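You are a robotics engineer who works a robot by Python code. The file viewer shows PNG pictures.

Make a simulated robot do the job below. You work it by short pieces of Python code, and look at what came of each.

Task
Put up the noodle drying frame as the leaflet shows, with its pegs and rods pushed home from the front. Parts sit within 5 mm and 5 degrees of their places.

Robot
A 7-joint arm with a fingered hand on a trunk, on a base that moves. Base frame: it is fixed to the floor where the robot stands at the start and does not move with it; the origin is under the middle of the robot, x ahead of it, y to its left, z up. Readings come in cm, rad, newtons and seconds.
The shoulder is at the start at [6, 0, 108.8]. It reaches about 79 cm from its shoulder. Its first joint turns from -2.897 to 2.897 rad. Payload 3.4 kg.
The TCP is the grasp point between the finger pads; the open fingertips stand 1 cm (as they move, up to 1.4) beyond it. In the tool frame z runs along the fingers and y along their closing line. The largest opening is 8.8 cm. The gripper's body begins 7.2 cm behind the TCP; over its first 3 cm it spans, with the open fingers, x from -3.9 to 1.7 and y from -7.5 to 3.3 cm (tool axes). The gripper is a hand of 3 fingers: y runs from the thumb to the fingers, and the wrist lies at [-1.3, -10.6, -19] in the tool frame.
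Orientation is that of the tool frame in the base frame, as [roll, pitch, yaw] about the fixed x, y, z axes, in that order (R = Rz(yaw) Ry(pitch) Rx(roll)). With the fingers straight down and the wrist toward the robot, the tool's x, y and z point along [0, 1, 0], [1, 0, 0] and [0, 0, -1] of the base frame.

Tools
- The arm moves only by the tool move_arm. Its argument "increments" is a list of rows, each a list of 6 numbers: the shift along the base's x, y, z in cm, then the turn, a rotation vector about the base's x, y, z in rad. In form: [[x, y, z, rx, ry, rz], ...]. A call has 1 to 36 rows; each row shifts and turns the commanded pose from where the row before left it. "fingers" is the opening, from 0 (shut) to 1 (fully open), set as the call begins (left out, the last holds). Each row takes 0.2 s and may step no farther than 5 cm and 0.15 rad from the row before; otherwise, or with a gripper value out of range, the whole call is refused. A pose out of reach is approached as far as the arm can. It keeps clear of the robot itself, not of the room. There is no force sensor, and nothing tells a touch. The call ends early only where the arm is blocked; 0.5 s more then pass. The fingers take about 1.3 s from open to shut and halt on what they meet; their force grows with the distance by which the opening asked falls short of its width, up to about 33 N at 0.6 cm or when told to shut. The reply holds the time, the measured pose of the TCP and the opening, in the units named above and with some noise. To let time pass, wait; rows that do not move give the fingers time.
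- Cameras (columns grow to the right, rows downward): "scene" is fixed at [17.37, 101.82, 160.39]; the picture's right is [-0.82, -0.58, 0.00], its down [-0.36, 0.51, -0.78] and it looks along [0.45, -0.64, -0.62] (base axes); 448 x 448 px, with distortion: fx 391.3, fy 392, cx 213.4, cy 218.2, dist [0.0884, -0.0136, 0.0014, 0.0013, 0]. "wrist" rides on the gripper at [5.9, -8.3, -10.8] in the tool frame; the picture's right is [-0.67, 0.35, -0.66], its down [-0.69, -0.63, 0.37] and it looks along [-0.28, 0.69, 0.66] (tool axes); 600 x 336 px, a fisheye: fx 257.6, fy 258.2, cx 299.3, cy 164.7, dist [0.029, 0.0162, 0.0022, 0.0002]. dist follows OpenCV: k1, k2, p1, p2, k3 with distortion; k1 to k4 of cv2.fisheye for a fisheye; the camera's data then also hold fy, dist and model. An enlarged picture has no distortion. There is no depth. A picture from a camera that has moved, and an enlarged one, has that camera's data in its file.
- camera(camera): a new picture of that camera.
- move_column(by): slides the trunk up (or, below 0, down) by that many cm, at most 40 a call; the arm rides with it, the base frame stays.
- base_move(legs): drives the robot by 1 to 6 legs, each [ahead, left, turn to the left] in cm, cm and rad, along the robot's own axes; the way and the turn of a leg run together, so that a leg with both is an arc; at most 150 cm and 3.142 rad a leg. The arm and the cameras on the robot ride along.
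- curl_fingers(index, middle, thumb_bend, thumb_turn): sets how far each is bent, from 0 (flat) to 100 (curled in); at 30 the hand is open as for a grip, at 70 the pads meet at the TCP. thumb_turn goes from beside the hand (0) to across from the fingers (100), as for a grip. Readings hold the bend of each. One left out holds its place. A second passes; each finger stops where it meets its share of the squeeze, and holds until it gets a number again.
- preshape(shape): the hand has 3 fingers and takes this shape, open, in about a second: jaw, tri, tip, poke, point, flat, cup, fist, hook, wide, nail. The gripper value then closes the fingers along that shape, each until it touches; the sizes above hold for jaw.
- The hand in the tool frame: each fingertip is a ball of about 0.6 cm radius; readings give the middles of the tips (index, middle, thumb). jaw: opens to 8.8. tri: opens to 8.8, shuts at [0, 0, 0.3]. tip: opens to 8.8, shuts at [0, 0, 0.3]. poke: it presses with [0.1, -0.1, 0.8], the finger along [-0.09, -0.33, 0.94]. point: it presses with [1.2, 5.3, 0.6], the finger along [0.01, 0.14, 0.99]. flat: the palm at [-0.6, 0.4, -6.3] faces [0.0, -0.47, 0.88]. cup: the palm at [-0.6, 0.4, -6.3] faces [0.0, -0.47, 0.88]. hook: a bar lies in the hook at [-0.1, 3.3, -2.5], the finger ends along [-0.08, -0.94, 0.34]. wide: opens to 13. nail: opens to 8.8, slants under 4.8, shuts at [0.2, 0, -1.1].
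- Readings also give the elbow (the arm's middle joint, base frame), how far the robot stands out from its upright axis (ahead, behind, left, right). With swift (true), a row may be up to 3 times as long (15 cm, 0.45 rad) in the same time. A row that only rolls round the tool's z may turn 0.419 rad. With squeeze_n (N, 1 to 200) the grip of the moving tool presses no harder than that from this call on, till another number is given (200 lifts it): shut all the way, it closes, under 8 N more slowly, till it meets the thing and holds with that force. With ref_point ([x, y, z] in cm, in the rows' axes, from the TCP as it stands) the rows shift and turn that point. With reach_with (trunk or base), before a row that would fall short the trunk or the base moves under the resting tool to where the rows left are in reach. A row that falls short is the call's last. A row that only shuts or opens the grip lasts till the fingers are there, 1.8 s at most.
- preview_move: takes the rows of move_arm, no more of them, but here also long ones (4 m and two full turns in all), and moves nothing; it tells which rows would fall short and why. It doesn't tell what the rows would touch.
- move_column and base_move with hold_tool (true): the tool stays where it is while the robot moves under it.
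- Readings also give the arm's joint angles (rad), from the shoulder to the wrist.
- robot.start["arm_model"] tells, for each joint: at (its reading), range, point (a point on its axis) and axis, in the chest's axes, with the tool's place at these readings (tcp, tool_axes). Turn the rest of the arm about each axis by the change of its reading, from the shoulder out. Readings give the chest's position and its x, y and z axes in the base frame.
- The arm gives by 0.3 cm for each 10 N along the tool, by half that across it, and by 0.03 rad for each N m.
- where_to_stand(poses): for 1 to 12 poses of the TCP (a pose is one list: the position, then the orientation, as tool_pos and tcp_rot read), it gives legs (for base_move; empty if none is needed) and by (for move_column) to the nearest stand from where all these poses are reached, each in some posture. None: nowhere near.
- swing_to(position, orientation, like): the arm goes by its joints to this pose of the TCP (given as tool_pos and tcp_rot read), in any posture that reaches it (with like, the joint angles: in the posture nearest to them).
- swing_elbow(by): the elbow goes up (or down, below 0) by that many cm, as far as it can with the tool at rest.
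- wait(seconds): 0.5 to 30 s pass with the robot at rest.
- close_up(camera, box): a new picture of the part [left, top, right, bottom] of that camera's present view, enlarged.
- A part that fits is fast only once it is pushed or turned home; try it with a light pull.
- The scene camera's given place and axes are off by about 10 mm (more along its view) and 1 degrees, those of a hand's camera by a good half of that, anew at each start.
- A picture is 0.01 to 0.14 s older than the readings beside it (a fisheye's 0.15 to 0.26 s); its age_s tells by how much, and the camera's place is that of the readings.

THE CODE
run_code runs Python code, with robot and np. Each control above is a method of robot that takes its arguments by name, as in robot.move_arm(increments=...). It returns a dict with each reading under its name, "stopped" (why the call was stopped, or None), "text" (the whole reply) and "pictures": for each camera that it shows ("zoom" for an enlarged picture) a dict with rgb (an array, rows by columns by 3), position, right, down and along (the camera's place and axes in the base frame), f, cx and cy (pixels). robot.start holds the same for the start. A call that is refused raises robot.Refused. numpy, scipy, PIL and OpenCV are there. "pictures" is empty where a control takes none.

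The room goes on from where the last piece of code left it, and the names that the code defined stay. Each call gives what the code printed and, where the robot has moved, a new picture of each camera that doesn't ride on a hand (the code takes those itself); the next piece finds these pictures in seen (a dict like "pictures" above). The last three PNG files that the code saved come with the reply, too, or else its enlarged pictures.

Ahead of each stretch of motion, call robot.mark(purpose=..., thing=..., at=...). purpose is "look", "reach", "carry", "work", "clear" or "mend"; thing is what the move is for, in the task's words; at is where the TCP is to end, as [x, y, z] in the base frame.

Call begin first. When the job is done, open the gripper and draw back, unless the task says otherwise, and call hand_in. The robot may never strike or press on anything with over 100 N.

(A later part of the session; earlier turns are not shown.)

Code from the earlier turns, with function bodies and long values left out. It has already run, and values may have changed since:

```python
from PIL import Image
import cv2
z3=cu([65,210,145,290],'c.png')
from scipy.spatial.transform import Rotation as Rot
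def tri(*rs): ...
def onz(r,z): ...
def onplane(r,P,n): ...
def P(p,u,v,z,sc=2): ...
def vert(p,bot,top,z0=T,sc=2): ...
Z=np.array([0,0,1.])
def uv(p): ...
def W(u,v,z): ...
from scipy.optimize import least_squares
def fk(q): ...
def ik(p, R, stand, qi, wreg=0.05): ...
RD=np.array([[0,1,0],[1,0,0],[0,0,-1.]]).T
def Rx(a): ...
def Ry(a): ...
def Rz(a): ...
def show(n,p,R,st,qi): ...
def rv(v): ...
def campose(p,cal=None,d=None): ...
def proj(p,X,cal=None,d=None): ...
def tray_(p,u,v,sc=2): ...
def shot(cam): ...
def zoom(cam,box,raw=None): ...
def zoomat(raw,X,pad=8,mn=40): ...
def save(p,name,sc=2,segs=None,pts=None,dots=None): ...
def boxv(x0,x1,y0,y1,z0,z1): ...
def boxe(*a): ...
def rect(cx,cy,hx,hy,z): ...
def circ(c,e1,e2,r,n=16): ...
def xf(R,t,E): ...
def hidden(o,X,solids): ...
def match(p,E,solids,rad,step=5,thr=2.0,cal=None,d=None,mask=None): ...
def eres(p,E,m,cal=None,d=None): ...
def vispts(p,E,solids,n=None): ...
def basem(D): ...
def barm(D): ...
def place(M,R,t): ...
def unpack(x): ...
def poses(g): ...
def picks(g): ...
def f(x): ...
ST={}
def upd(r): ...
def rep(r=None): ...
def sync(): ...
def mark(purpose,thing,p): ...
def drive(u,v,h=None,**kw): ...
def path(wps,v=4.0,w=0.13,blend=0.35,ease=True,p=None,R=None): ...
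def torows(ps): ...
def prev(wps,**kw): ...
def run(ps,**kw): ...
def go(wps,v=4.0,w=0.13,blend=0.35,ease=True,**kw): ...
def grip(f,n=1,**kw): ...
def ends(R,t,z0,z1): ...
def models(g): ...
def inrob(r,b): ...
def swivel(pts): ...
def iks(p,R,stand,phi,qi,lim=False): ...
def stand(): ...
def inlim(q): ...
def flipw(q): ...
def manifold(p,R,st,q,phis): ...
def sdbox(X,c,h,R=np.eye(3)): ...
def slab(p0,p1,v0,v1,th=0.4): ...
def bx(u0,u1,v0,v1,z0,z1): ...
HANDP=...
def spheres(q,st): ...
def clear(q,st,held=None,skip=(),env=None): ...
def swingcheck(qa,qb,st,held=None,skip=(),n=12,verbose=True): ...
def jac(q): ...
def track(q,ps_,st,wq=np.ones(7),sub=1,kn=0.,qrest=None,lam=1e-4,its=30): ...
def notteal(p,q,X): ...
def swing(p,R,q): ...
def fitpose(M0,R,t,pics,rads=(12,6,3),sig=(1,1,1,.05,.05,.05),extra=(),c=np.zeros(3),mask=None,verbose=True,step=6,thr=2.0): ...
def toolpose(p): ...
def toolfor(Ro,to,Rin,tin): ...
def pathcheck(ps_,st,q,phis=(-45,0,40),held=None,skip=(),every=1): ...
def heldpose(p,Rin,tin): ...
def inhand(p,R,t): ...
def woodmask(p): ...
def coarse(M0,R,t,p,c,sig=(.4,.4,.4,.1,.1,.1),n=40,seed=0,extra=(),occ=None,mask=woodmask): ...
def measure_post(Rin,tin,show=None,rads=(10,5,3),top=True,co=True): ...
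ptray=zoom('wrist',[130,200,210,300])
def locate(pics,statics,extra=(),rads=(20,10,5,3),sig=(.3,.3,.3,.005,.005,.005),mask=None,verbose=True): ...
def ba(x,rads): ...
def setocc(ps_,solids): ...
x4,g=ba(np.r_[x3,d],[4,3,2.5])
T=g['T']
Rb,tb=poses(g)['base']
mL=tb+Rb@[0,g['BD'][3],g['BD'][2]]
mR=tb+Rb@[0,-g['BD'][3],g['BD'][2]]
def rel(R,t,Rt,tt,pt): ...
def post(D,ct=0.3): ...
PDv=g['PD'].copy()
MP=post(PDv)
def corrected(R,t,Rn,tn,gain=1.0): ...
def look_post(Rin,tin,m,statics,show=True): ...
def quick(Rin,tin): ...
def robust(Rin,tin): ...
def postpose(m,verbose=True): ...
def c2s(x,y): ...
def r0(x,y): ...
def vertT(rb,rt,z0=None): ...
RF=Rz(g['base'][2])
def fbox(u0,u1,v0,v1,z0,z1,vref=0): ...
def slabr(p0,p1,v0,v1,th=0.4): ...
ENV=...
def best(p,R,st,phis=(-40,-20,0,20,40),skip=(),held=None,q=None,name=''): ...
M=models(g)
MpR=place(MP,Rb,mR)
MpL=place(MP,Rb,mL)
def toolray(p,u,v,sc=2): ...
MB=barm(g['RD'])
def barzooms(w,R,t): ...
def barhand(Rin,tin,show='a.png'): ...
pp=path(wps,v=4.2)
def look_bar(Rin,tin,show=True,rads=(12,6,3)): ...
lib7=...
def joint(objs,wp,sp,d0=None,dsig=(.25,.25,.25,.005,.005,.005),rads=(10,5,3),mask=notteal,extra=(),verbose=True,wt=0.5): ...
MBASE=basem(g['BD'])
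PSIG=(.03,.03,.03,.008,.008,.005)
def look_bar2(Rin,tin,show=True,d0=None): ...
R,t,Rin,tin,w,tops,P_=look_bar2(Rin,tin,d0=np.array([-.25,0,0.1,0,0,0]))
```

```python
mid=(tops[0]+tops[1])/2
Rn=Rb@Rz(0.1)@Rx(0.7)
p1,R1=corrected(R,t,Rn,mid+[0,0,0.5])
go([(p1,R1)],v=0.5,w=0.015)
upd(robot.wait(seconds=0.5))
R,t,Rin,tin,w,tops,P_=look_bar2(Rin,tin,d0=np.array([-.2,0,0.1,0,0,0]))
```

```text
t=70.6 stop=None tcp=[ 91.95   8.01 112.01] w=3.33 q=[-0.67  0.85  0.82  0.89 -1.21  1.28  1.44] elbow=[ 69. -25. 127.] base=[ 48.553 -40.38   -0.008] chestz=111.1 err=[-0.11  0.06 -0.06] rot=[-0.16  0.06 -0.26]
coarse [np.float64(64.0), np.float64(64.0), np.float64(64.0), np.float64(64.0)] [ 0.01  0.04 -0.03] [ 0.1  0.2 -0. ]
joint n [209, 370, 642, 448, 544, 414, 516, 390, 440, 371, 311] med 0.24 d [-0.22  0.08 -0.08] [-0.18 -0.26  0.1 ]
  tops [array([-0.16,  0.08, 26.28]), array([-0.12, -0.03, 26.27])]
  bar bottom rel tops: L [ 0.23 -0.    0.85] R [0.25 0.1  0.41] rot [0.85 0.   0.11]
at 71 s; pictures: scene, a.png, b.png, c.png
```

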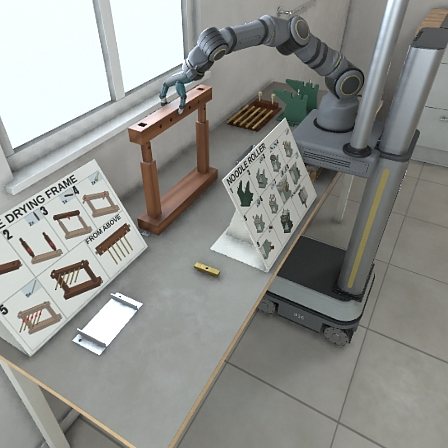

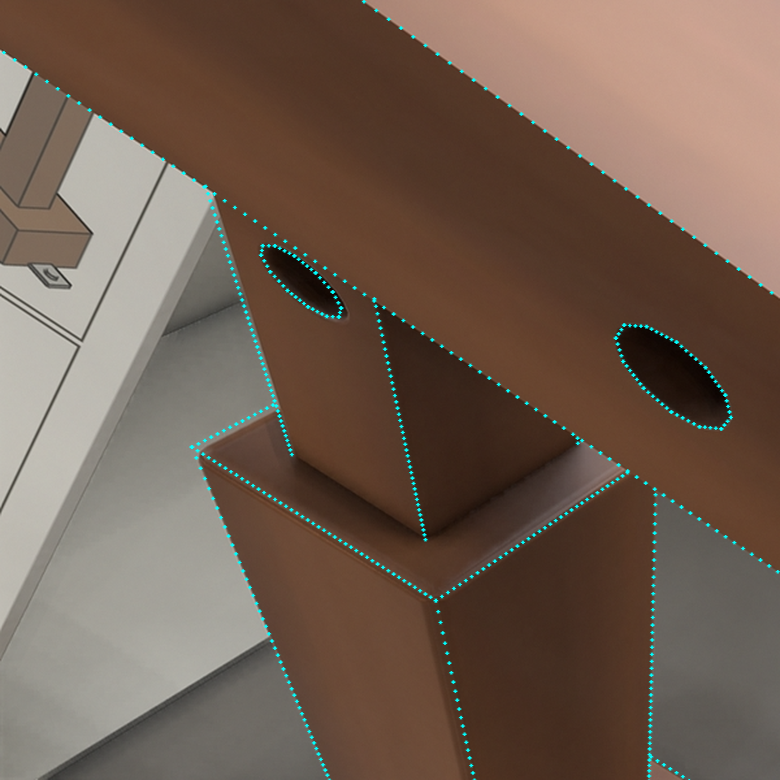

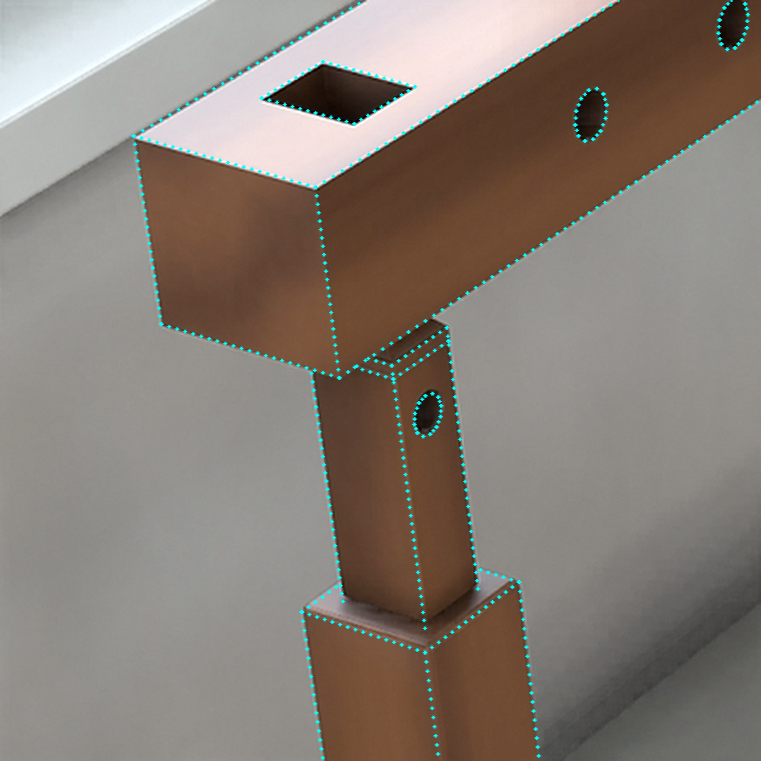

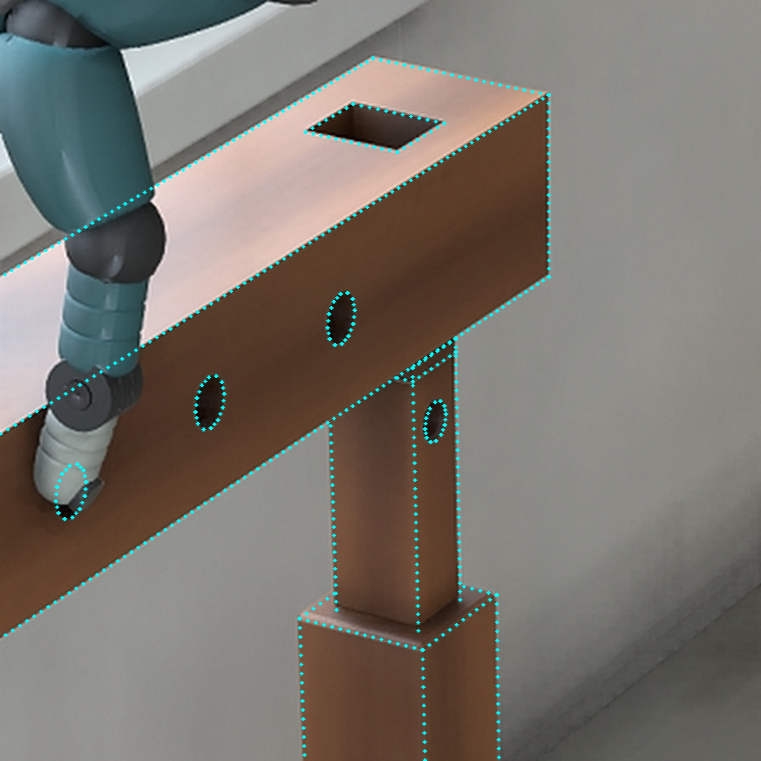

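```python
p2=ST['cp']+[-0.2,-0.05,0];R1=ST['cR']
mark('work','top bar',p2-[0,0,7.0])
run([(p2-[0,0,k],R1) for k in (0,0.25,0.55,0.85,1.15,1.5)])
R,t,Rin,tin,w,tops,P_=look_bar2(Rin,tin,d0=np.array([-.2,0,0.0,0,0,0]))
```

```text
t=72.8 stop=None tcp=[ 91.93   7.9  110.52] w=3.34 q=[-0.65  0.84  0.81  0.96 -1.22  1.24  1.48] elbow=[ 70. -26. 127.] base=[ 48.553 -40.38   -0.008] chestz=111.1 err=[ 0.07 -0.01 -0.05] rot=[-0.05  0.06 -0.26]
coarse [np.float64(66.6), np.float64(66.6), np.float64(66.6), np.float64(66.6)] [ 0.    0.09 -0.03] [ 1.1  0.  -0.7]
joint n [204, 375, 595, 445, 565, 370, 447, 379, 394, 372, 311] med 0.21 d [ 0.03 -0.31 -0.04] [ 0.36 -0.13  0.04]
  tops [array([ 0.07, -0.14, 26.22]), array([-0.09, -0.12, 26.25])]
  bar bottom rel tops: L [ 0.18 -0.05 -0.18] R [ 0.06 -0.05 -1.55] rot [ 2.55  0.27 -0.55]
at 73 s; pictures: scene, a.png, b.png, c.png
```

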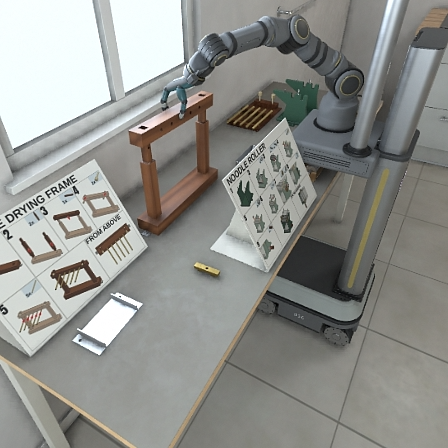

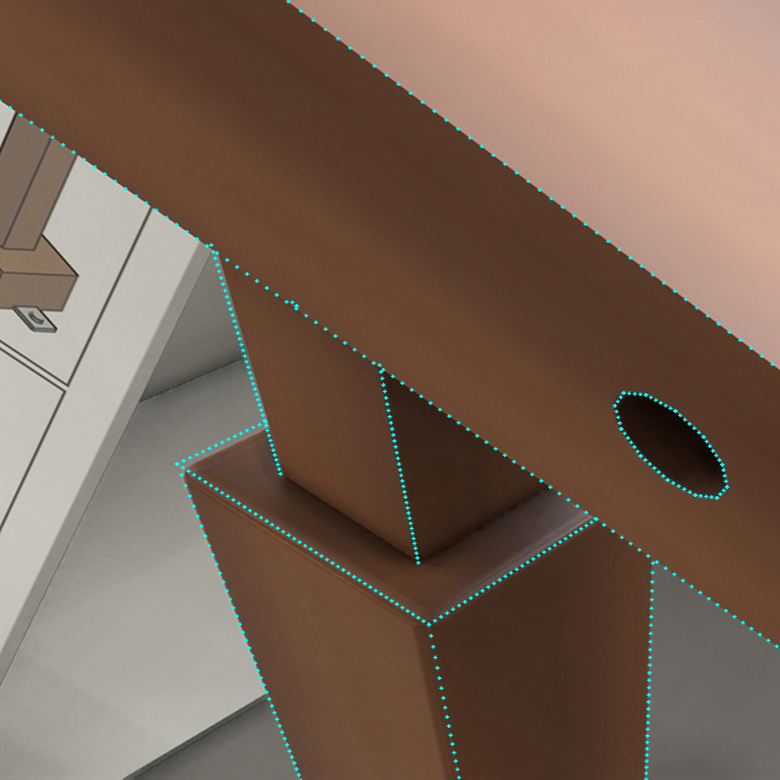

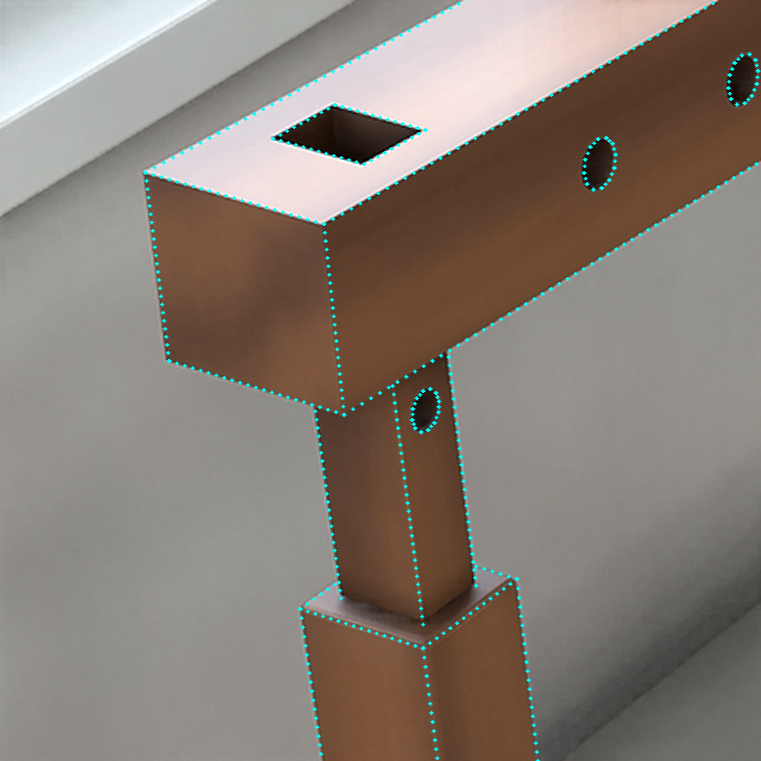

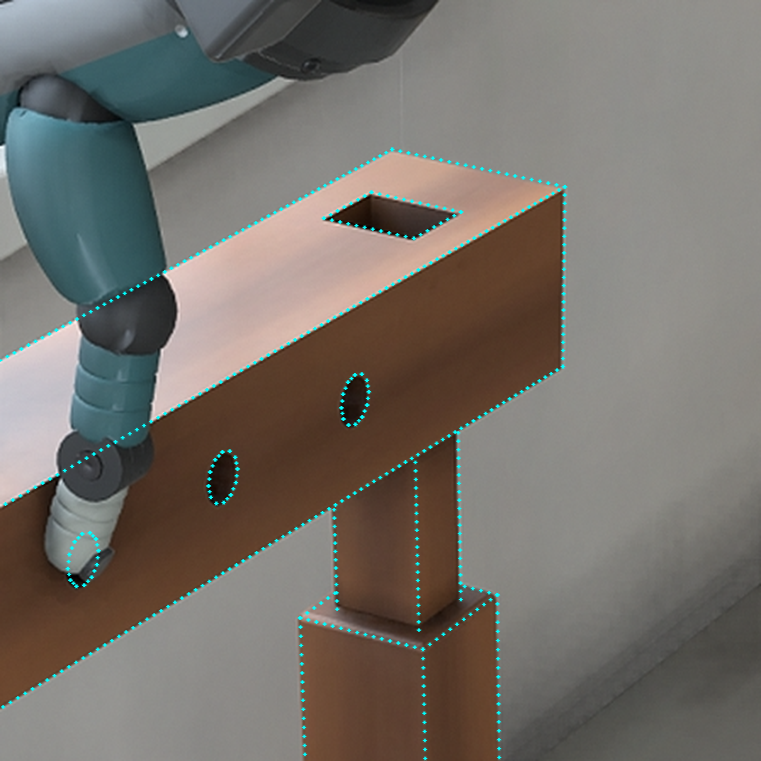

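```python
p=ST['cp'];R1=ST['cR']
run([(p+[-0.12,0,0],Rz(0.4)@R1),(p+[-0.2,0.03,-0.05],Rx(-0.6)@Rz(0.7)@R1),(p+[-0.2,0.05,-0.35],Rx(-1.4)@Rz(0.7)@R1),(p+[-0.2,0.08,-0.7],Rx(-2.2)@Rz(0.7)@R1)])
R,t,Rin,tin,w,tops,P_=look_bar2(Rin,tin,d0=np.array([-.1,0,0.0,0,0,0]))
```

```text
t=74.1 stop=None tcp=[ 91.62   8.03 109.98] w=3.33 q=[-0.67  0.86  0.8   0.94 -1.22  1.26  1.45] elbow=[ 70. -25. 127.] base=[ 48.553 -40.38   -0.008] chestz=111.1 err=[-0.04  0.04  0.11] rot=[-0.08 -0.15  0.09]
coarse [np.float64(63.1), np.float64(63.1), np.float64(63.1), np.float64(63.1)] [ 0.02  0.04 -0.03] [-0.7  0.   0.3]
joint n [212, 372, 608, 441, 547, 341, 466, 351, 396, 371, 311] med 0.16 d [-0.21 -0.05 -0.14] [ 0.14 -0.29  0.08]
  tops [array([-0.47, -0.02, 26.22]), array([-0.07, -0.05, 26.27])]
  bar bottom rel tops: L [ 0.02 -0.06 -1.52] R [ 0.05 -0.04 -1.29] rot [-0.52 -0.23  0.83]
at 74 s; pictures: scene, a.png, b.png, c.png
```

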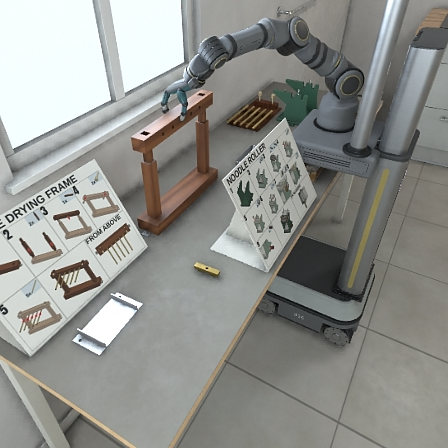

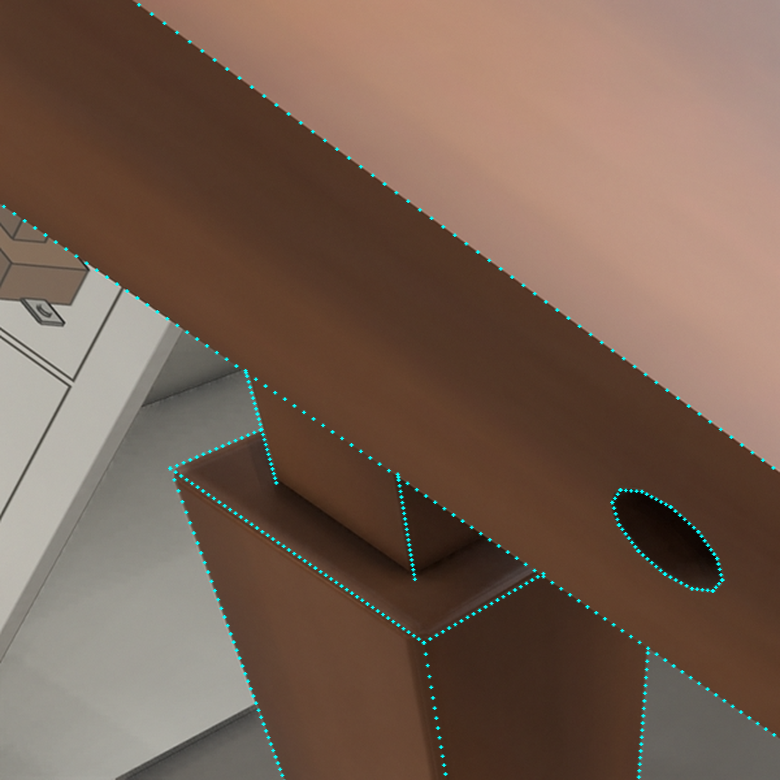

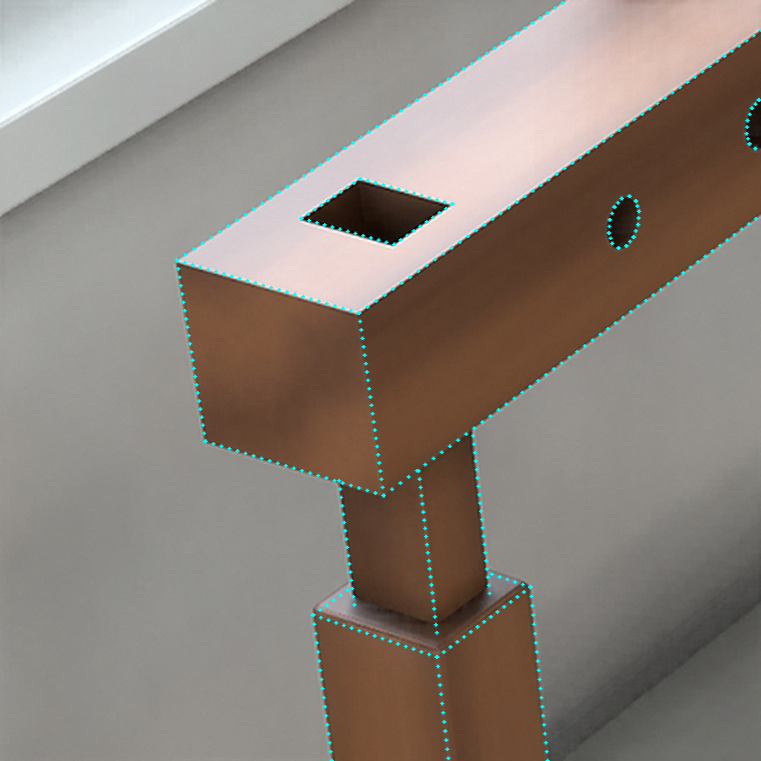

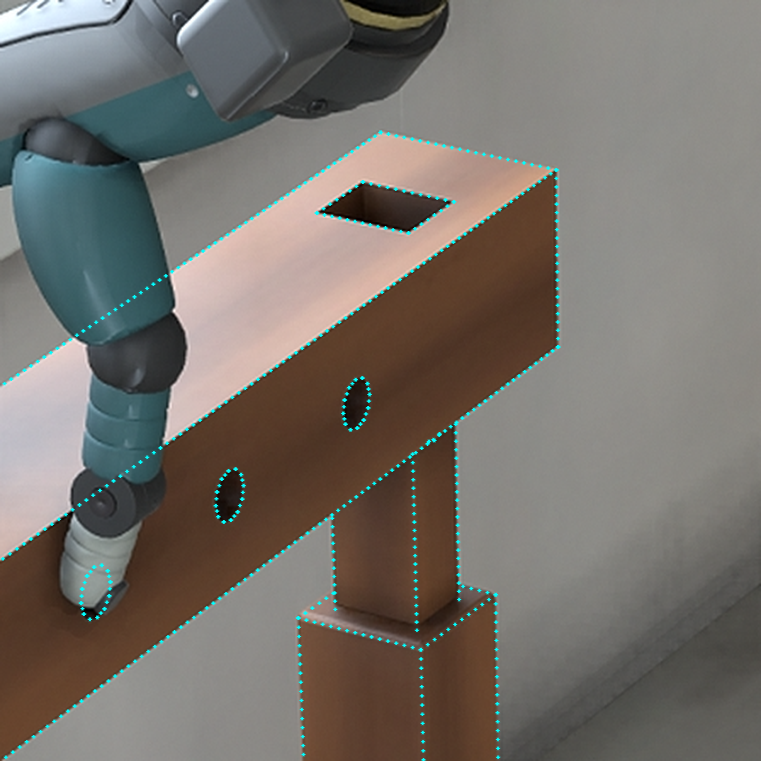

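```python
p=ST['cp'];R1=Rx(0.4)@Rz(-0.6)@ST['cR']
go([(p+[0.15,0,-0.8],R1),(p+[0.15,0,-4.95-0.35],R1)],v=0.9)
R,t,Rin,tin,w,tops,P_=look_bar2(Rin,tin,d0=np.array([-.1,0,0.0,0,0,0]))
```

```text
t=75.9 stop=None tcp=[ 91.78   7.97 105.07] w=3.34 q=[-0.65  0.88  0.75  1.06 -1.25  1.16  1.58] elbow=[ 71. -25. 126.] base=[ 48.553 -40.38   -0.008] chestz=111.2 err=[-0.03 -0.02  0.5 ] rot=[ 0.09 -0.16 -0.06]
coarse [np.float64(65.5), np.float64(65.5), np.float64(65.5), np.float64(65.5)] [0.01 0.03 0.04] [ 0.2 -0.4  0. ]
joint n [271, 377, 644, 479, 591, 437, 488, 346, 288, 371, 328] med 0.20 d [-0.12  0.05 -0.04] [ 0.01 -0.09  0.09]
  tops [array([-0.11, -0.08, 26.26]), array([-0.17,  0.04, 26.27])]
  bar bottom rel tops: L [-0.    0.03 -6.28] R [ 0.11 -0.11 -6.34] rot [ 0.1  -0.15  0.1 ]
at 76 s; pictures: scene, a.png, b.png, c.png
```

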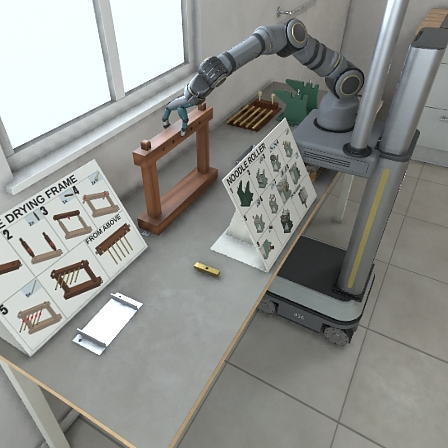

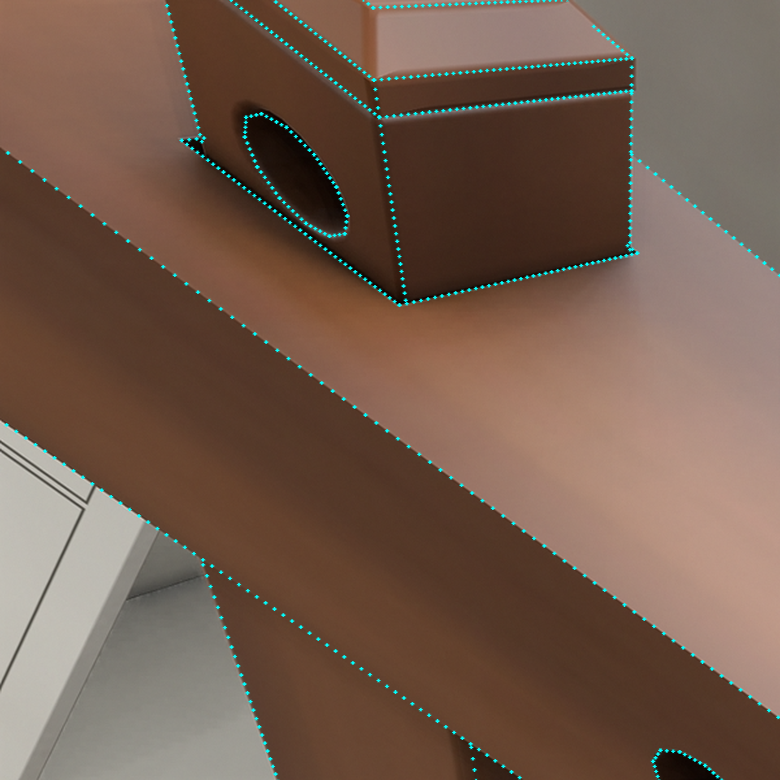

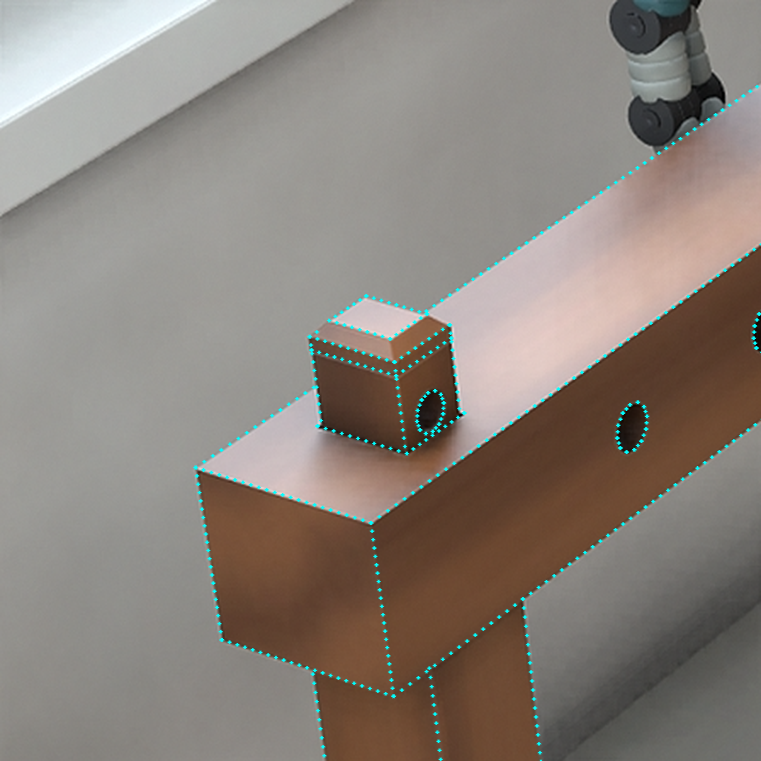

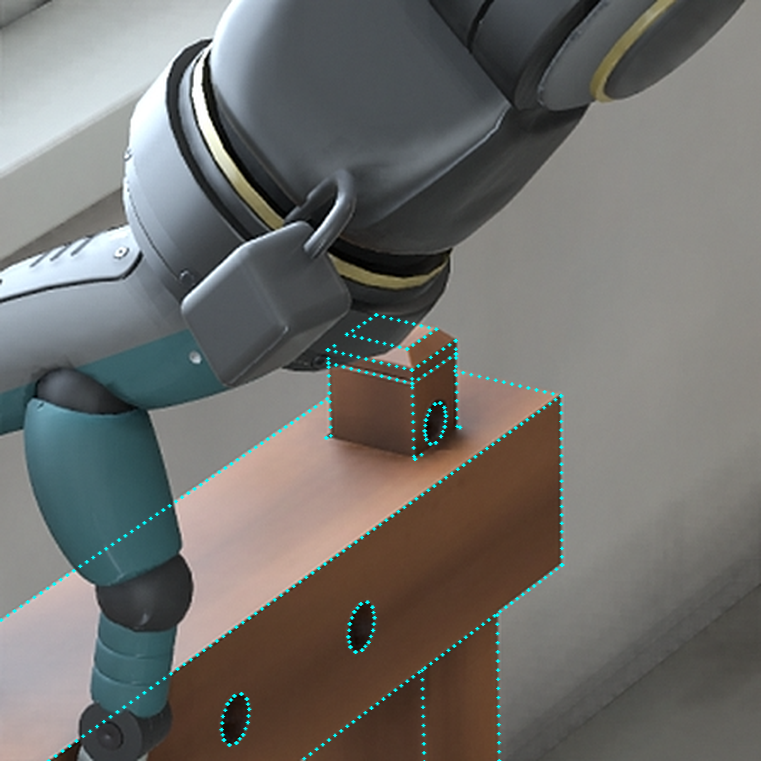

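```python
BARP=(R,t);POSTS=P_[1:3]
zp=zoom('scene',[250,82,284,116]);save(zp,'a.png',2)
zg=zoom('scene',[265,70,330,135]);save(zg,'b.png',2)
zl=zoom('scene',[100,215,135,250]);save(zl,'c.png',2)
```

```text
at 76 s; pictures: a.png, b.png, c.png
```

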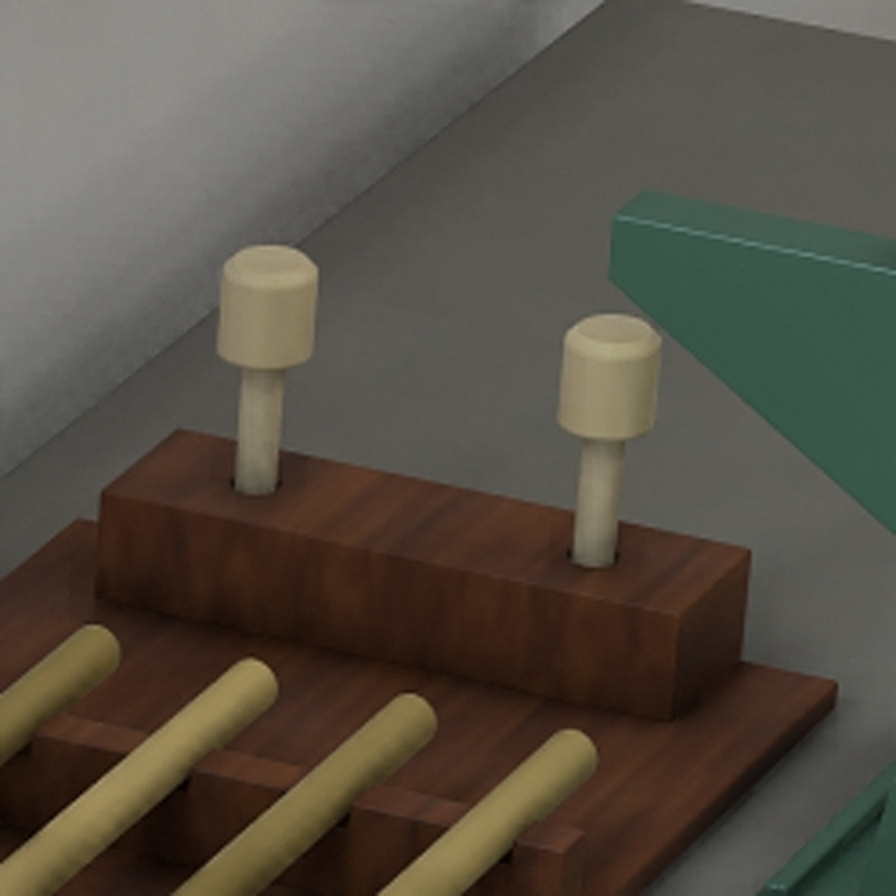

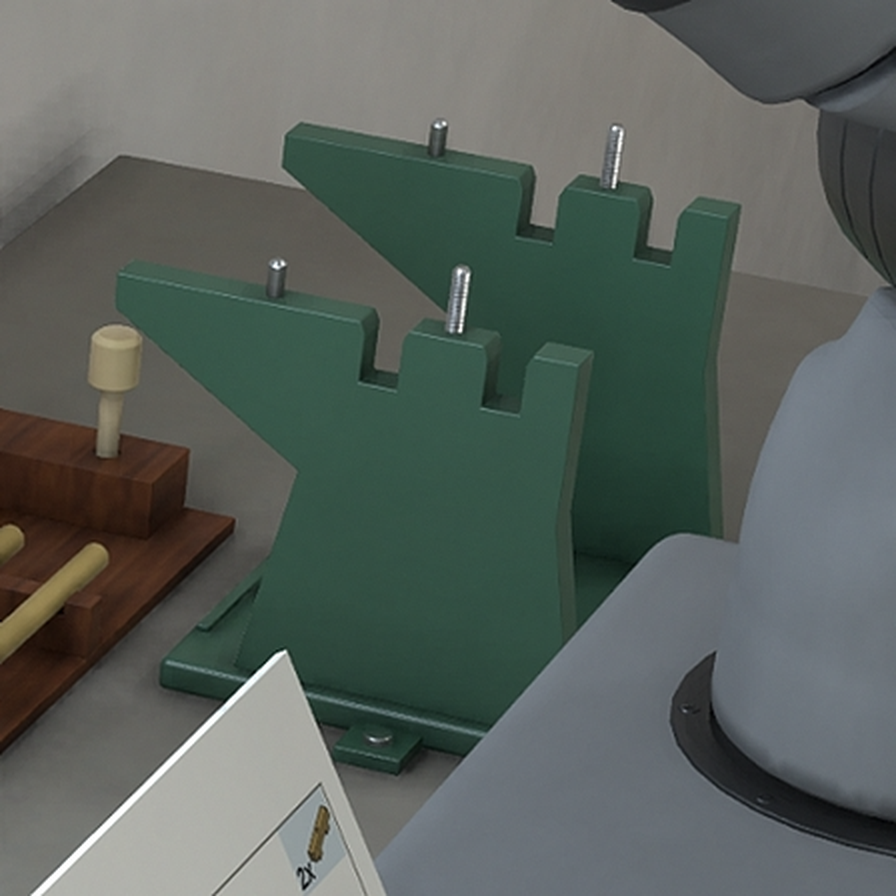

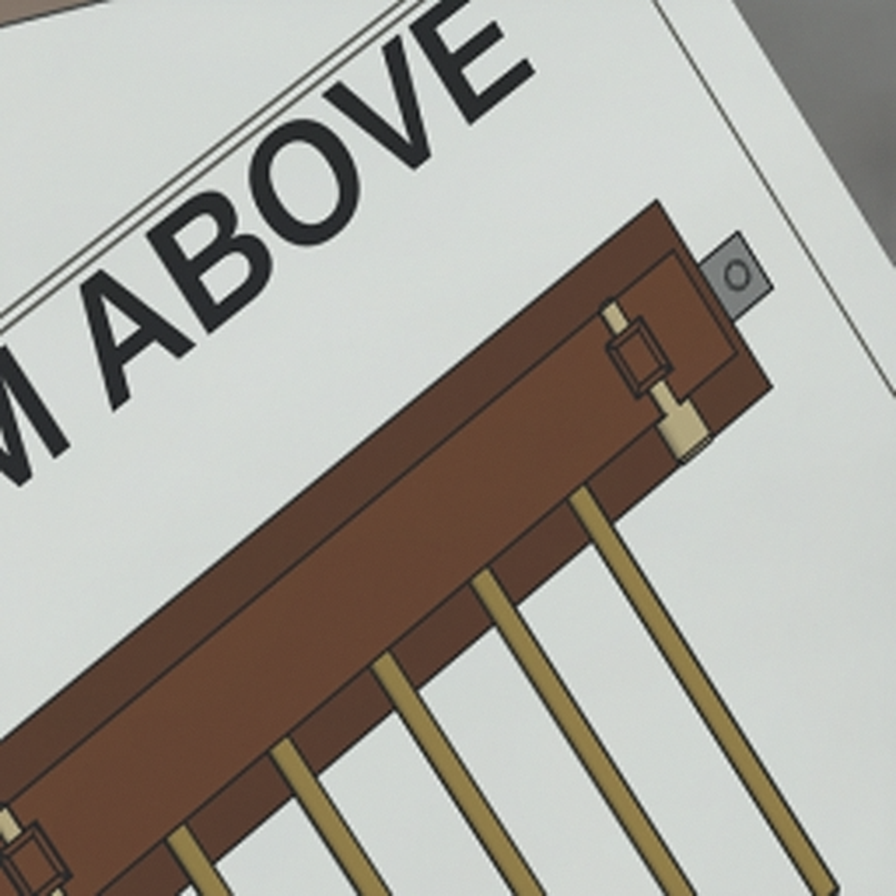

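```python
zf=zoom('scene',[88,215,142,269])
src=np.float32([[677,145],[726,228],[391,512],[336,425]])  # in z3 (2x)
# map those corners into the new zoom by ray identity
src2=np.float32([proj(zf,tray_(z3,*q)[0]+100*tray_(z3,*q)[1])[0] for q in src])
K=22.
dst=np.float32([[(19+22)*K,(2)*K],[(19+22)*K,10*K],[3*K,10*K],[3*K,2*K]])
H=cv2.getPerspectiveTransform(src2,dst);im=cv2.warpPerspective(zf['rgb'],H,(int(44*K),int(30*K)),flags=cv2.INTER_CUBIC)
for k in range(0,30): cv2.line(im,(0,int(k*K)),(12 if k%2 else 25,int(k*K)),(255,0,0),1)
Image.fromarray(im).save('a.png')
n=RF@np.array([0,1.,0])
b1=onz(tray_(zg,161,683),T);b1t=tri(tray_(zg,163,660),(b1,Z))[0];print('green base',b1,b1t)
gp=onz(tray_(zg,237,665),b1t[2]);print('plate foot',gp)
for nm,q in dict(horn_top=(119,270),horn_bot=(116,305),neck=(297,470),pin1=(276,263),pin2=(461,268),topr=(580,364)).items(): print(nm,onplane(tray_(zg,*q),gp,n))
h=onplane(tray_(zg,119,270),gp,n);print('back of horn',onz(tray_(zg,131,262),h[2]),'2nd',onz(tray_(zg,286,133),h[2]),onz(tray_(zg,301,123),h[2]))
print('tri horn',tri(tray_(zg,119,270),tray_(ptray,655,821,1.5)),tri(tray_(zg,119,270),tray_(ptray,683,835,1.5)))
for a,b in [((271,260),(719,520)),((612,328),(609,689)),((257,484),(634,478)),((593,556),(515,641)),((675,613),(466,696)),((104,494),(628,388))]: print(tri(tray_(zp,*a),tray_(ptray,*b,1.5)))
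```

```text
green base [ 86.757 -68.268  78.009] [ 86.761 -68.267  78.854]
plate foot [ 84.393 -69.099  78.854]
horn_top [ 89.982 -69.187  91.593]
horn_bot [ 89.976 -69.187  90.405]
neck [ 83.045 -69.078  86.105]
pin1 [ 84.559 -69.102  92.844]
pin2 [ 78.334 -69.004  93.846]
topr [ 74.007 -68.935  91.525]
back of horn [ 89.902 -70.027  91.593] 2nd [ 89.727 -83.665  91.593] [ 89.62  -84.829  91.593]
tri horn (array([ 90.098, -70.268,  90.842]), [0.42, 0.42]) (array([ 89.714, -68.556,  91.821]), [0.04, 0.04])
(array([100.643, -79.572,  85.082]), [0.06, 0.06])
(array([ 93.569, -79.191,  85.22 ]), [0.06, 0.06])
(array([100.343, -78.725,  81.143]), [0.05, 0.05])
(array([ 93.464, -78.849,  81.02 ]), [0.03, 0.03])
(array([ 91.03 , -76.926,  81.122]), [0.03, 0.03])
(array([104.586, -82.342,  78.221]), [0.62, 0.62])
at 76 s; pictures: a.png
```

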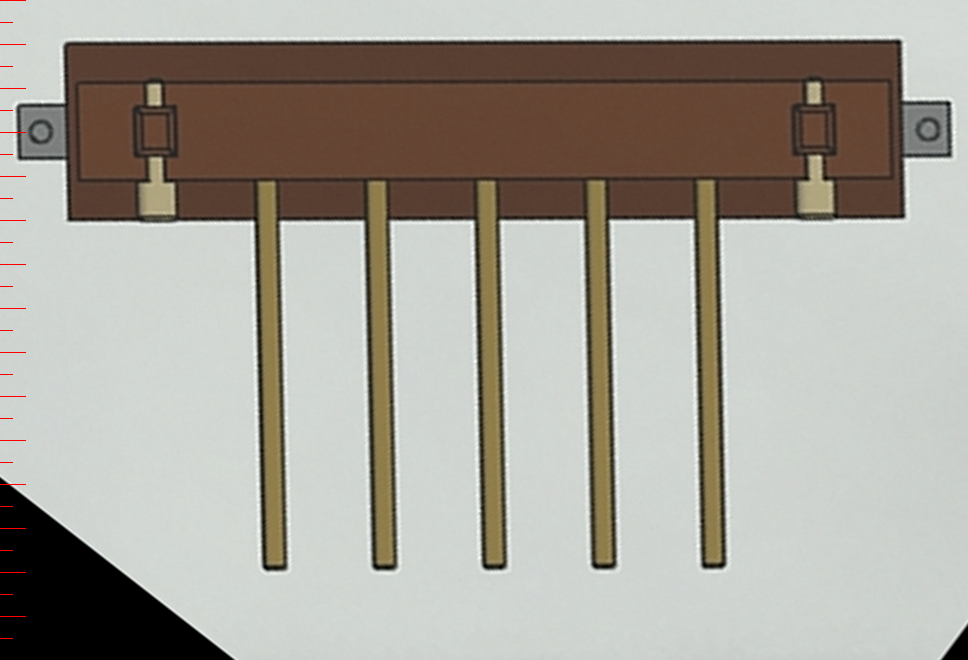

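```python
for k in ('g1','g1h','g1p','g2','g2h','g2p','bar'): ENV.pop(k,None)
ENV.update(g1=bx(73.5,84.5,-70.2,-68.8,T,91.7),g1h=bx(84,90.1,-70.2,-68.8,89.5,91.7),g1k=bx(83,87.5,-70.2,-68.8,87,90),g1p=bx(78,78.7,-70,-69,90,93.9),g1q=bx(84.2,84.9,-70,-69,90,92.9),
 g2=bx(73.2,84.3,-84.9,-83.5,T,91.7),g2h=bx(84,89.9,-84.9,-83.5,89.5,91.7),g2k=bx(83,87.3,-84.9,-83.5,87,90),g2p=bx(77.8,78.5,-84.7,-83.7,90,93.9),g2q=bx(84,84.7,-84.7,-83.7,90,92.9),
 topbar=fbox(89.25,93.65,-11,26,101.9,106,7.5))
def sethand(o):
    global HANDP
    y=o/2+0.6
    HANDP=np.array([[0.5,y,0.3,.65],[-0.9,y,0.3,.65],[0,-y,0.3,.65],[0.7,y+0.9,-1.6,.8],[-1.2,y+0.9,-1.6,.8],[0,-y-0.7,-1.8,.85],[0.9,3.0+y/4,-3.6,.9],[-1.4,3.0+y/4,-3.6,.9],[0,-3.3,-5.5,1.35],[-0.3,1.8,-7.2,1.8],[-2.3,0,-8.8,1.6],[-0.2,-2.8,-8.7,1.9],[-2.3,-3.5,-9.3,1.6],[-1.3,-3.5,-10.4,2.7],[-1.3,-5.8,-12.6,4.2],[-1.3,-8,-15.5,4.5],[6.3,-9.2,-11.6,2.1],[3.5,-8,-13,1.8]])
sethand(3.4)
PEGS=[np.array([93.5,-79.0,85.15]),np.array([100.5,-79.15,85.15])]
def handclear(p,R,skip=()):
    X=HANDP[:,:3]@R.T+p;X=np.r_[X,[p+R@[-1.3,-10.6,-19]]];r=np.r_[HANDP[:,3],6.2]
    return min((round(float((sdbox(X,*b)-r).min()),1),k) for k,b in ENV.items() if k not in skip)
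st=stand();S=np.array([st[0]+6.1,st[1]-0.15,st[3]])
for pg in PEGS:
    print(pg)
    for gam in (-15,0,10,20):
        print(gam,' '.join('%d:%s/%.0f'%(ps_,handclear(pg-[0,0,0.4],Rz(ps_)@Rx(gam)@RD)[0],np.linalg.norm(pg-[0,0,.4]+Rz(ps_)@Rx(gam)@RD@[-1.3,-10.6,-19]-S)) for ps_ in (-150,-120,-90,-75,-60,-45,-30,-15,0,30,60,90)))
Rt_,tt_=BARP
HOLES=[POSTS[i][1]+POSTS[i][0]@[-PDv[5],0,PDv[1]+PDv[8]] for i in (0,1)];print(HOLES)
def Rins(gam,rho): return RF@Rx(rho)@Ry(-90)@Rz(90)@Rx(gam)@RD
for h in HOLES:
  for gam in (0,10,20):
    for rho in (-20,-35,-50,-70):
        best(h+[-7.0,0,0],Rins(gam,rho),st,phis=(-35,0,25),name='g%d r%d'%(gam,rho),q=np.array([0,0.8,0,1.0,1.5,1.2,0.]))
```

```text
[ 93.5  -79.    85.15]
-15 -150:-1.7/62 -120:0.9/57 -90:2.5/51 -75:3.1/49 -60:2.4/46 -45:2.3/45 -30:1.4/44 -15:0.7/44 0:-0.7/45 30:2.1/50 60:0.7/56 90:0.8/61
0 -150:0.8/58 -120:1.6/52 -90:1.7/47 -75:2.5/46 -60:2.6/45 -45:2.3/45 -30:2.4/46 -15:1.6/47 0:1.6/49 30:1.3/55 60:1.2/60 90:2.4/64
10 -150:1.9/55 -120:1.7/49 -90:1.4/45 -75:1.7/44 -60:1.3/44 -45:0.8/45 -30:0.9/47 -15:0.9/49 0:0.3/52 30:1.0/58 60:1.7/63 90:3.4/66
20 -150:2.3/52 -120:0.6/46 -90:1.0/43 -75:0.7/43 -60:0.4/44 -45:-0.6/46 -30:-0.5/48 -15:-0.6/52 0:-0.6/55 30:0.7/61 60:2.3/66 90:1.4/68
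[100.5  -79.15  85.15]
-15 -150:-8.7/68 -120:-6.1/63 -90:-2.6/57 -75:0.1/55 -60:3.3/52 -45:3.7/50 -30:3.6/50 -15:2.6/49 0:0.8/50 30:3.7/54 60:0.7/60 90:2.5/65
0 -150:-6.2/64 -120:-3.6/58 -90:0.2/53 -75:2.8/51 -60:4.9/50 -45:4.4/50 -30:4.0/50 -15:3.5/52 0:3.4/54 30:3.8/59 60:2.6/64 90:0.8/69
10 -150:-4.5/61 -120:-1.8/55 -90:2.3/51 -75:4.5/49 -60:4.7/49 -45:4.7/50 -30:3.6/51 -15:2.9/54 0:3.0/56 30:3.5/62 60:3.4/67 90:-2.5/71
20 -150:-2.9/58 -120:0.2/52 -90:3.1/48 -75:3.2/48 -60:4.3/48 -45:2.7/50 -30:1.6/53 -15:1.5/56 0:2.3/59 30:3.2/65 60:0.7/71 90:-5.6/73
[array([ 90.527,  22.445, 106.39 ]), array([ 89.997,  -7.351, 106.399])]
g0 r-20 d=55 -35: [-2.2  1.  -0. ] 0.6/rleaf-wrist | 0: [-1.7  0.8  0.1] 0.6/rleaf-wrist | 25: [-1.3  0.6  0. ] 0.6/rleaf-wrist
g0 r-35 d=56 -35: [-1.9  1.  -0.5] 2.9/rleaf-wrist | 0: [-1.3  0.8 -0.5] 2.9/rleaf-wrist | 25:LIM [ 2.4  0.9 -0.8] 2.9/rleaf-wrist
g0 r-50 d=58 -35:UNREACH  [-1.8  1.1 -1. ] 3.7/rleaf-elbow | 0:UNREACH  [-1.3  1.  -1. ] 3.7/rleaf-elbow | 25:UNREACH  [-1.2  1.  -1. ] 3.7/rleaf-elbow
g0 r-70 d=58 -35:UNREACH  [-1.7  1.2 -1.3] 4.0/rleaf-elbow | 0:UNREACH  [-1.2  1.1 -1.4] 4.0/rleaf-elbow | 25:UNREACH  [-1.1  1.1 -1.4] 4.0/rleaf-elbow
g10 r-20 d=56 -35: [-1.9  1.  -0.2] 2.2/rleaf-cam | 0:LIM [ 2.   0.9 -0.4] 2.2/rleaf-cam | 25: [-0.9  0.7 -0.2] 2.2/rleaf-cam
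g10 r-35 d=58 -35:UNREACH  [-1.8  1.1 -0.7] 3.6/rleaf-cam | 0:UNREACH  [-1.3  1.  -0.7] 3.6/rleaf-cam | 25:UNREACH  [-1.2  1.  -0.7] 3.6/rleaf-cam
g10 r-50 d=58 -35:UNREACH  [-1.7  1.1 -1. ] 4.1/rleaf-elbow | 0:UNREACH  [-1.2  1.1 -1. ] 4.2/rleaf-elbow | 25:UNREACH  [-1.1  1.1 -1. ] 4.1/rleaf-elbow
g10 r-70 d=58 -35:UNREACH  [-1.7  1.3 -1.3] 4.3/rleaf-elbow | 0:UNREACH  [-1.2  1.2 -1.3] 4.3/rleaf-elbow | 25:UNREACH  [-1.1  1.2 -1.3] 4.3/rleaf-elbow
g20 r-20 d=57 -35: [-1.6  1.  -0.4] 2.9/rleaf-cam | 0:LIM [ 2.3  1.  -0.7] 2.9/rleaf-cam | 25: [-0.5  0.8 -0.5] 2.9/rleaf-cam
g20 r-35 d=58 -35:UNREACH  [-1.7  1.1 -0.7] 4.2/rleaf-cam | 0:UNREACH  [-1.2  1.  -0.7] 4.2/rleaf-cam | 25:UNREACH  [-1.1  1.  -0.7] 4.2/rleaf-cam
g20 r-50 d=58 -35:UNREACH  [-1.6  1.2 -0.9] 4.6/rleaf-elbow | 0:UNREACH  [-1.1  1.1 -0.9] 4.6/rleaf-elbow | 25:UNREACH  [-1.   1.1 -0.9] 4.6/rleaf-elbow
g20 r-70 d=58 -35:UNREACH  [-1.6  1.3 -1.2] 4.6/rleaf-elbow | 0:UNREACH  [-1.1  1.3 -1.2] 4.6/rleaf-elbow | 25:UNREACH  [-1.   1.3 -1.2] 4.6/rleaf-elbow
g0 r-20 d=26 -35: [-2.5  1.3  0.5] 0.6/rleaf-wrist | 0: [-2.4  1.   0.9] 0.6/rleaf-wrist | 25: [-2.4  0.7  1.3] 0.6/rleaf-wrist
g0 r-35 d=27 -35: [-2.3  1.2  0.1] 2.9/rleaf-wrist | 0: [-2.1  0.8  0.5] 2.9/rleaf-wrist | 25:LIM [1.4 0.4 0.4] 2.9/rleaf-wrist
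g0 r-50 d=29 -35: [-2.   1.2 -0.2] 4.2/rleaf-hand | 0: [-1.8  0.7  0. ] 4.2/rleaf-hand | 25: [-1.7  0.4  0.1] 4.2/rleaf-hand
g0 r-70 d=33 -35: [-1.8  1.3 -0.6] 4.8/rleaf-hand | 0: [-1.4  0.8 -0.6] 4.8/rleaf-hand | 25:LIM [ 2.4  0.6 -1.1] 4.8/rleaf-hand
g10 r-20 d=27 -35: [-2.3  1.2  0.4] 2.1/rleaf-cam | 0: [-2.2  0.8  0.8] 2.1/rleaf-cam | 25: [-2.3  0.5  1.2] 2.1/rleaf-cam
g10 r-35 d=30 -35: [-2.   1.2  0.1] 3.6/rleaf-cam | 0: [-1.8  0.7  0.3] 3.6/rleaf-cam | 25:LIM [ 2.   0.4 -0.2] 3.6/rleaf-cam
g10 r-50 d=32 -35: [-1.8  1.2 -0.2] 4.9/topbar-tip | 0: [-1.5  0.7 -0.2] 4.9/topbar-tip | 25: [-1.1  0.4 -0.4] 4.9/topbar-tip
g10 r-70 d=36 -35: [-1.6  1.4 -0.6] 4.9/topbar-tip | 0: [-1.2  0.9 -0.7] 4.9/topbar-tip | 25:LIM [ 2.6  0.8 -1.1] 4.9/topbar-tip
g20 r-20 d=29 -35: [-2.1  1.1  0.4] 2.8/rleaf-cam | 0: [-1.9  0.6  0.6] 2.8/rleaf-cam | 25: [-2.   0.2  1. ] 2.8/rleaf-cam
g20 r-35 d=32 -35: [-1.8  1.1  0. ] 4.7/rleaf-cam | 0: [-1.5  0.6  0.1] 4.7/rleaf-cam | 25:LIM [ 2.5  0.5 -0.6] 4.7/rleaf-cam
g20 r-50 d=35 -35: [-1.6  1.3 -0.3] 4.8/topbar-tip | 0:LIM [ 2.1  0.9 -0.6] 4.8/topbar-tip | 25: [-0.7  0.5 -0.7] 4.8/topbar-tip
g20 r-70 d=39 -35: [-1.5  1.5 -0.6] 4.8/topbar-tip | 0:LIM [ 2.2  1.2 -0.9] 4.8/topbar-tip | 25:LIM [ 2.7  1.  -1.1] 4.8/topbar-tip
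at 76 s; pictures: none, as the robot has not moved
```

```python
def solve(p,R,st,ph,flip=False,q=None):
    a=np.arctan2(p[1]-st[1],p[0]-st[0]-6)
    best_=None
    for q5,q7 in ((0,0),(-1.5,0),(1.5,0),(-1.5,1.5),(1.5,-1.5)):
        qi=np.array([-a-np.radians(ph)*0.9,0.8,-np.radians(ph)*1.2,1.4,q5,0.7,q7]) if q is None else q
        qq,e,pts=iks(p,R,st,np.radians(ph),qi)
        if e<0.05 and qq[3]>0.2 and qq[1]>0: best_=qq;break
    if best_ is None: print('no solution');return qq
    if (qq[5]<0)!=flip: qq=flipw(qq)
    return qq
RP=Rz(-60)@RD
up=ST['cp']+[0,-1,7]
qu=iks(up,ST['cR'],st,swivel(fk(ST['q'])[2]),ST['q'])[0];print(qu)
for ph in (-30,0,20):
    q=solve(PEGS[0]+[0,0,5],RP,st,ph);print(ph,q.round(2),inlim(q))
qp=solve(PEGS[0]+[0,0,5],RP,st,-10)
sethand(5);swingcheck(qu,qp,st,n=8)
for ph in (-30,-15,0):
    q=solve(HOLES[1]+[-6.5,0,0],Rins(0,-70),st,ph);print(ph,q.round(2),inlim(q))
ql=solve(PEGS[0]+[0,0,12],RP,st,-10);qi=solve(HOLES[1]+[-7,0,0],Rins(0,-70),st,-15)
sethand(1.8);swingcheck(ql,qi,st,n=8,held=np.array([[0,0,5.5,0.5],[0,0,3,0.5]]))
```

```text
[-0.675  0.818  0.772  0.933 -1.173  1.267  1.437]
-30 [ 1.28  0.86  0.72  1.64 -1.54  0.57  1.4 ] True
0 [ 0.74  0.71 -0.    1.64 -0.84  0.24  1.07] True
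20 [ 0.35  0.78 -0.51  1.64  0.5   0.2  -0.03] True
0.00 [ 91.8   7.  111.6] z [ 0.04  0.15 -0.99] [(4.5, 'topbar', 'tip'), (11.7, 'postR', 'tip')]
0.12 [101.1  -1.1 109.1] z [ 0.08  0.11 -0.99] [(4.4, 'wall', 'finger'), (4.6, 'topbar', 'tip')]
0.25 [108.3 -11.2 106.5] z [ 0.11  0.07 -0.99] [(-3.0, 'wall', 'finger'), (0.4, 'sill', 'tip')]
0.38 [113.1 -23.  103.8] z [ 0.12  0.02 -0.99] [(-7.8, 'wall', 'finger'), (-1.3, 'sill', 'tip')]
0.50 [115.  -35.6 101. ] z [ 0.1  -0.02 -0.99] [(-9.8, 'wall', 'finger'), (-0.7, 'sill', 'finger')]
0.62 [113.8 -48.3  98.1] z [ 0.08 -0.04 -1.  ] [(-8.7, 'wall', 'finger'), (1.4, 'sill', 'hand')]
0.75 [109.5 -60.2  95.3] z [ 0.05 -0.04 -1.  ] [(-4.4, 'wall', 'finger'), (4.4, 'sill', 'cam')]
0.88 [102.6 -70.7  92.7] z [ 0.02 -0.03 -1.  ] [(2.5, 'wall', 'finger'), (9.7, 'g1h', 'finger')]
1.00 [ 93.5 -79.   90.2] z [ 0.  0. -1.] [(3.8, 'g2h', 'finger'), (4.9, 'g1h', 'finger')]
-30 [-0.11  0.54  1.3   2.17 -1.73  1.22 -0.6 ] True
-15 [-0.36  0.31  0.98  2.17 -1.59  1.01 -0.58] True
0 [-1.28  0.18 -0.01  2.17 -1.43  0.8  -0.6 ] True
0.00 [ 93.5 -79.   97.2] z [ 0.  0. -1.] [(5.3, 'g2h', 'held'), (7.3, 'g2k', 'held')]
0.12 [ 98.4 -68.7  96.8] z [-0.16 -0.12 -0.98] [(6.0, 'wall', 'finger'), (6.9, 'g1h', 'held')]
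0.25 [101.  -58.5  97. ] z [-0.22 -0.33 -0.92] [(3.2, 'wall', 'finger'), (10.7, 'sill', 'cam')]
0.38 [101.8 -48.7  97.7] z [-0.14 -0.56 -0.82] [(1.8, 'sill', 'hand'), (2.7, 'wall', 'finger')]
0.50 [101.  -39.3  98.8] z [ 0.08 -0.73 -0.68] [(3.0, 'sill', 'finger'), (4.5, 'wall', 'finger')]
0.62 [ 98.8 -30.4 100.3] z [ 0.38 -0.76 -0.52] [(6.8, 'sill', 'finger'), (8.3, 'wall', 'held')]
0.75 [ 95.2 -22.  102.1] z [ 0.68 -0.65 -0.35] [(2.8, 'topbar', 'hand'), (4.7, 'postR', 'hand')]
0.88 [ 89.9 -14.2 104.2] z [ 0.91 -0.38 -0.17] [(-0.4, 'topbar', 'finger'), (1.4, 'postR', 'finger')]
1.00 [ 83.   -7.4 106.4] z [ 1.   -0.02 -0.  ] [(0.2, 'topbar', 'held'), (0.6, 'postR', 'held')]
at 76 s; pictures: none, as the robot has not moved
```

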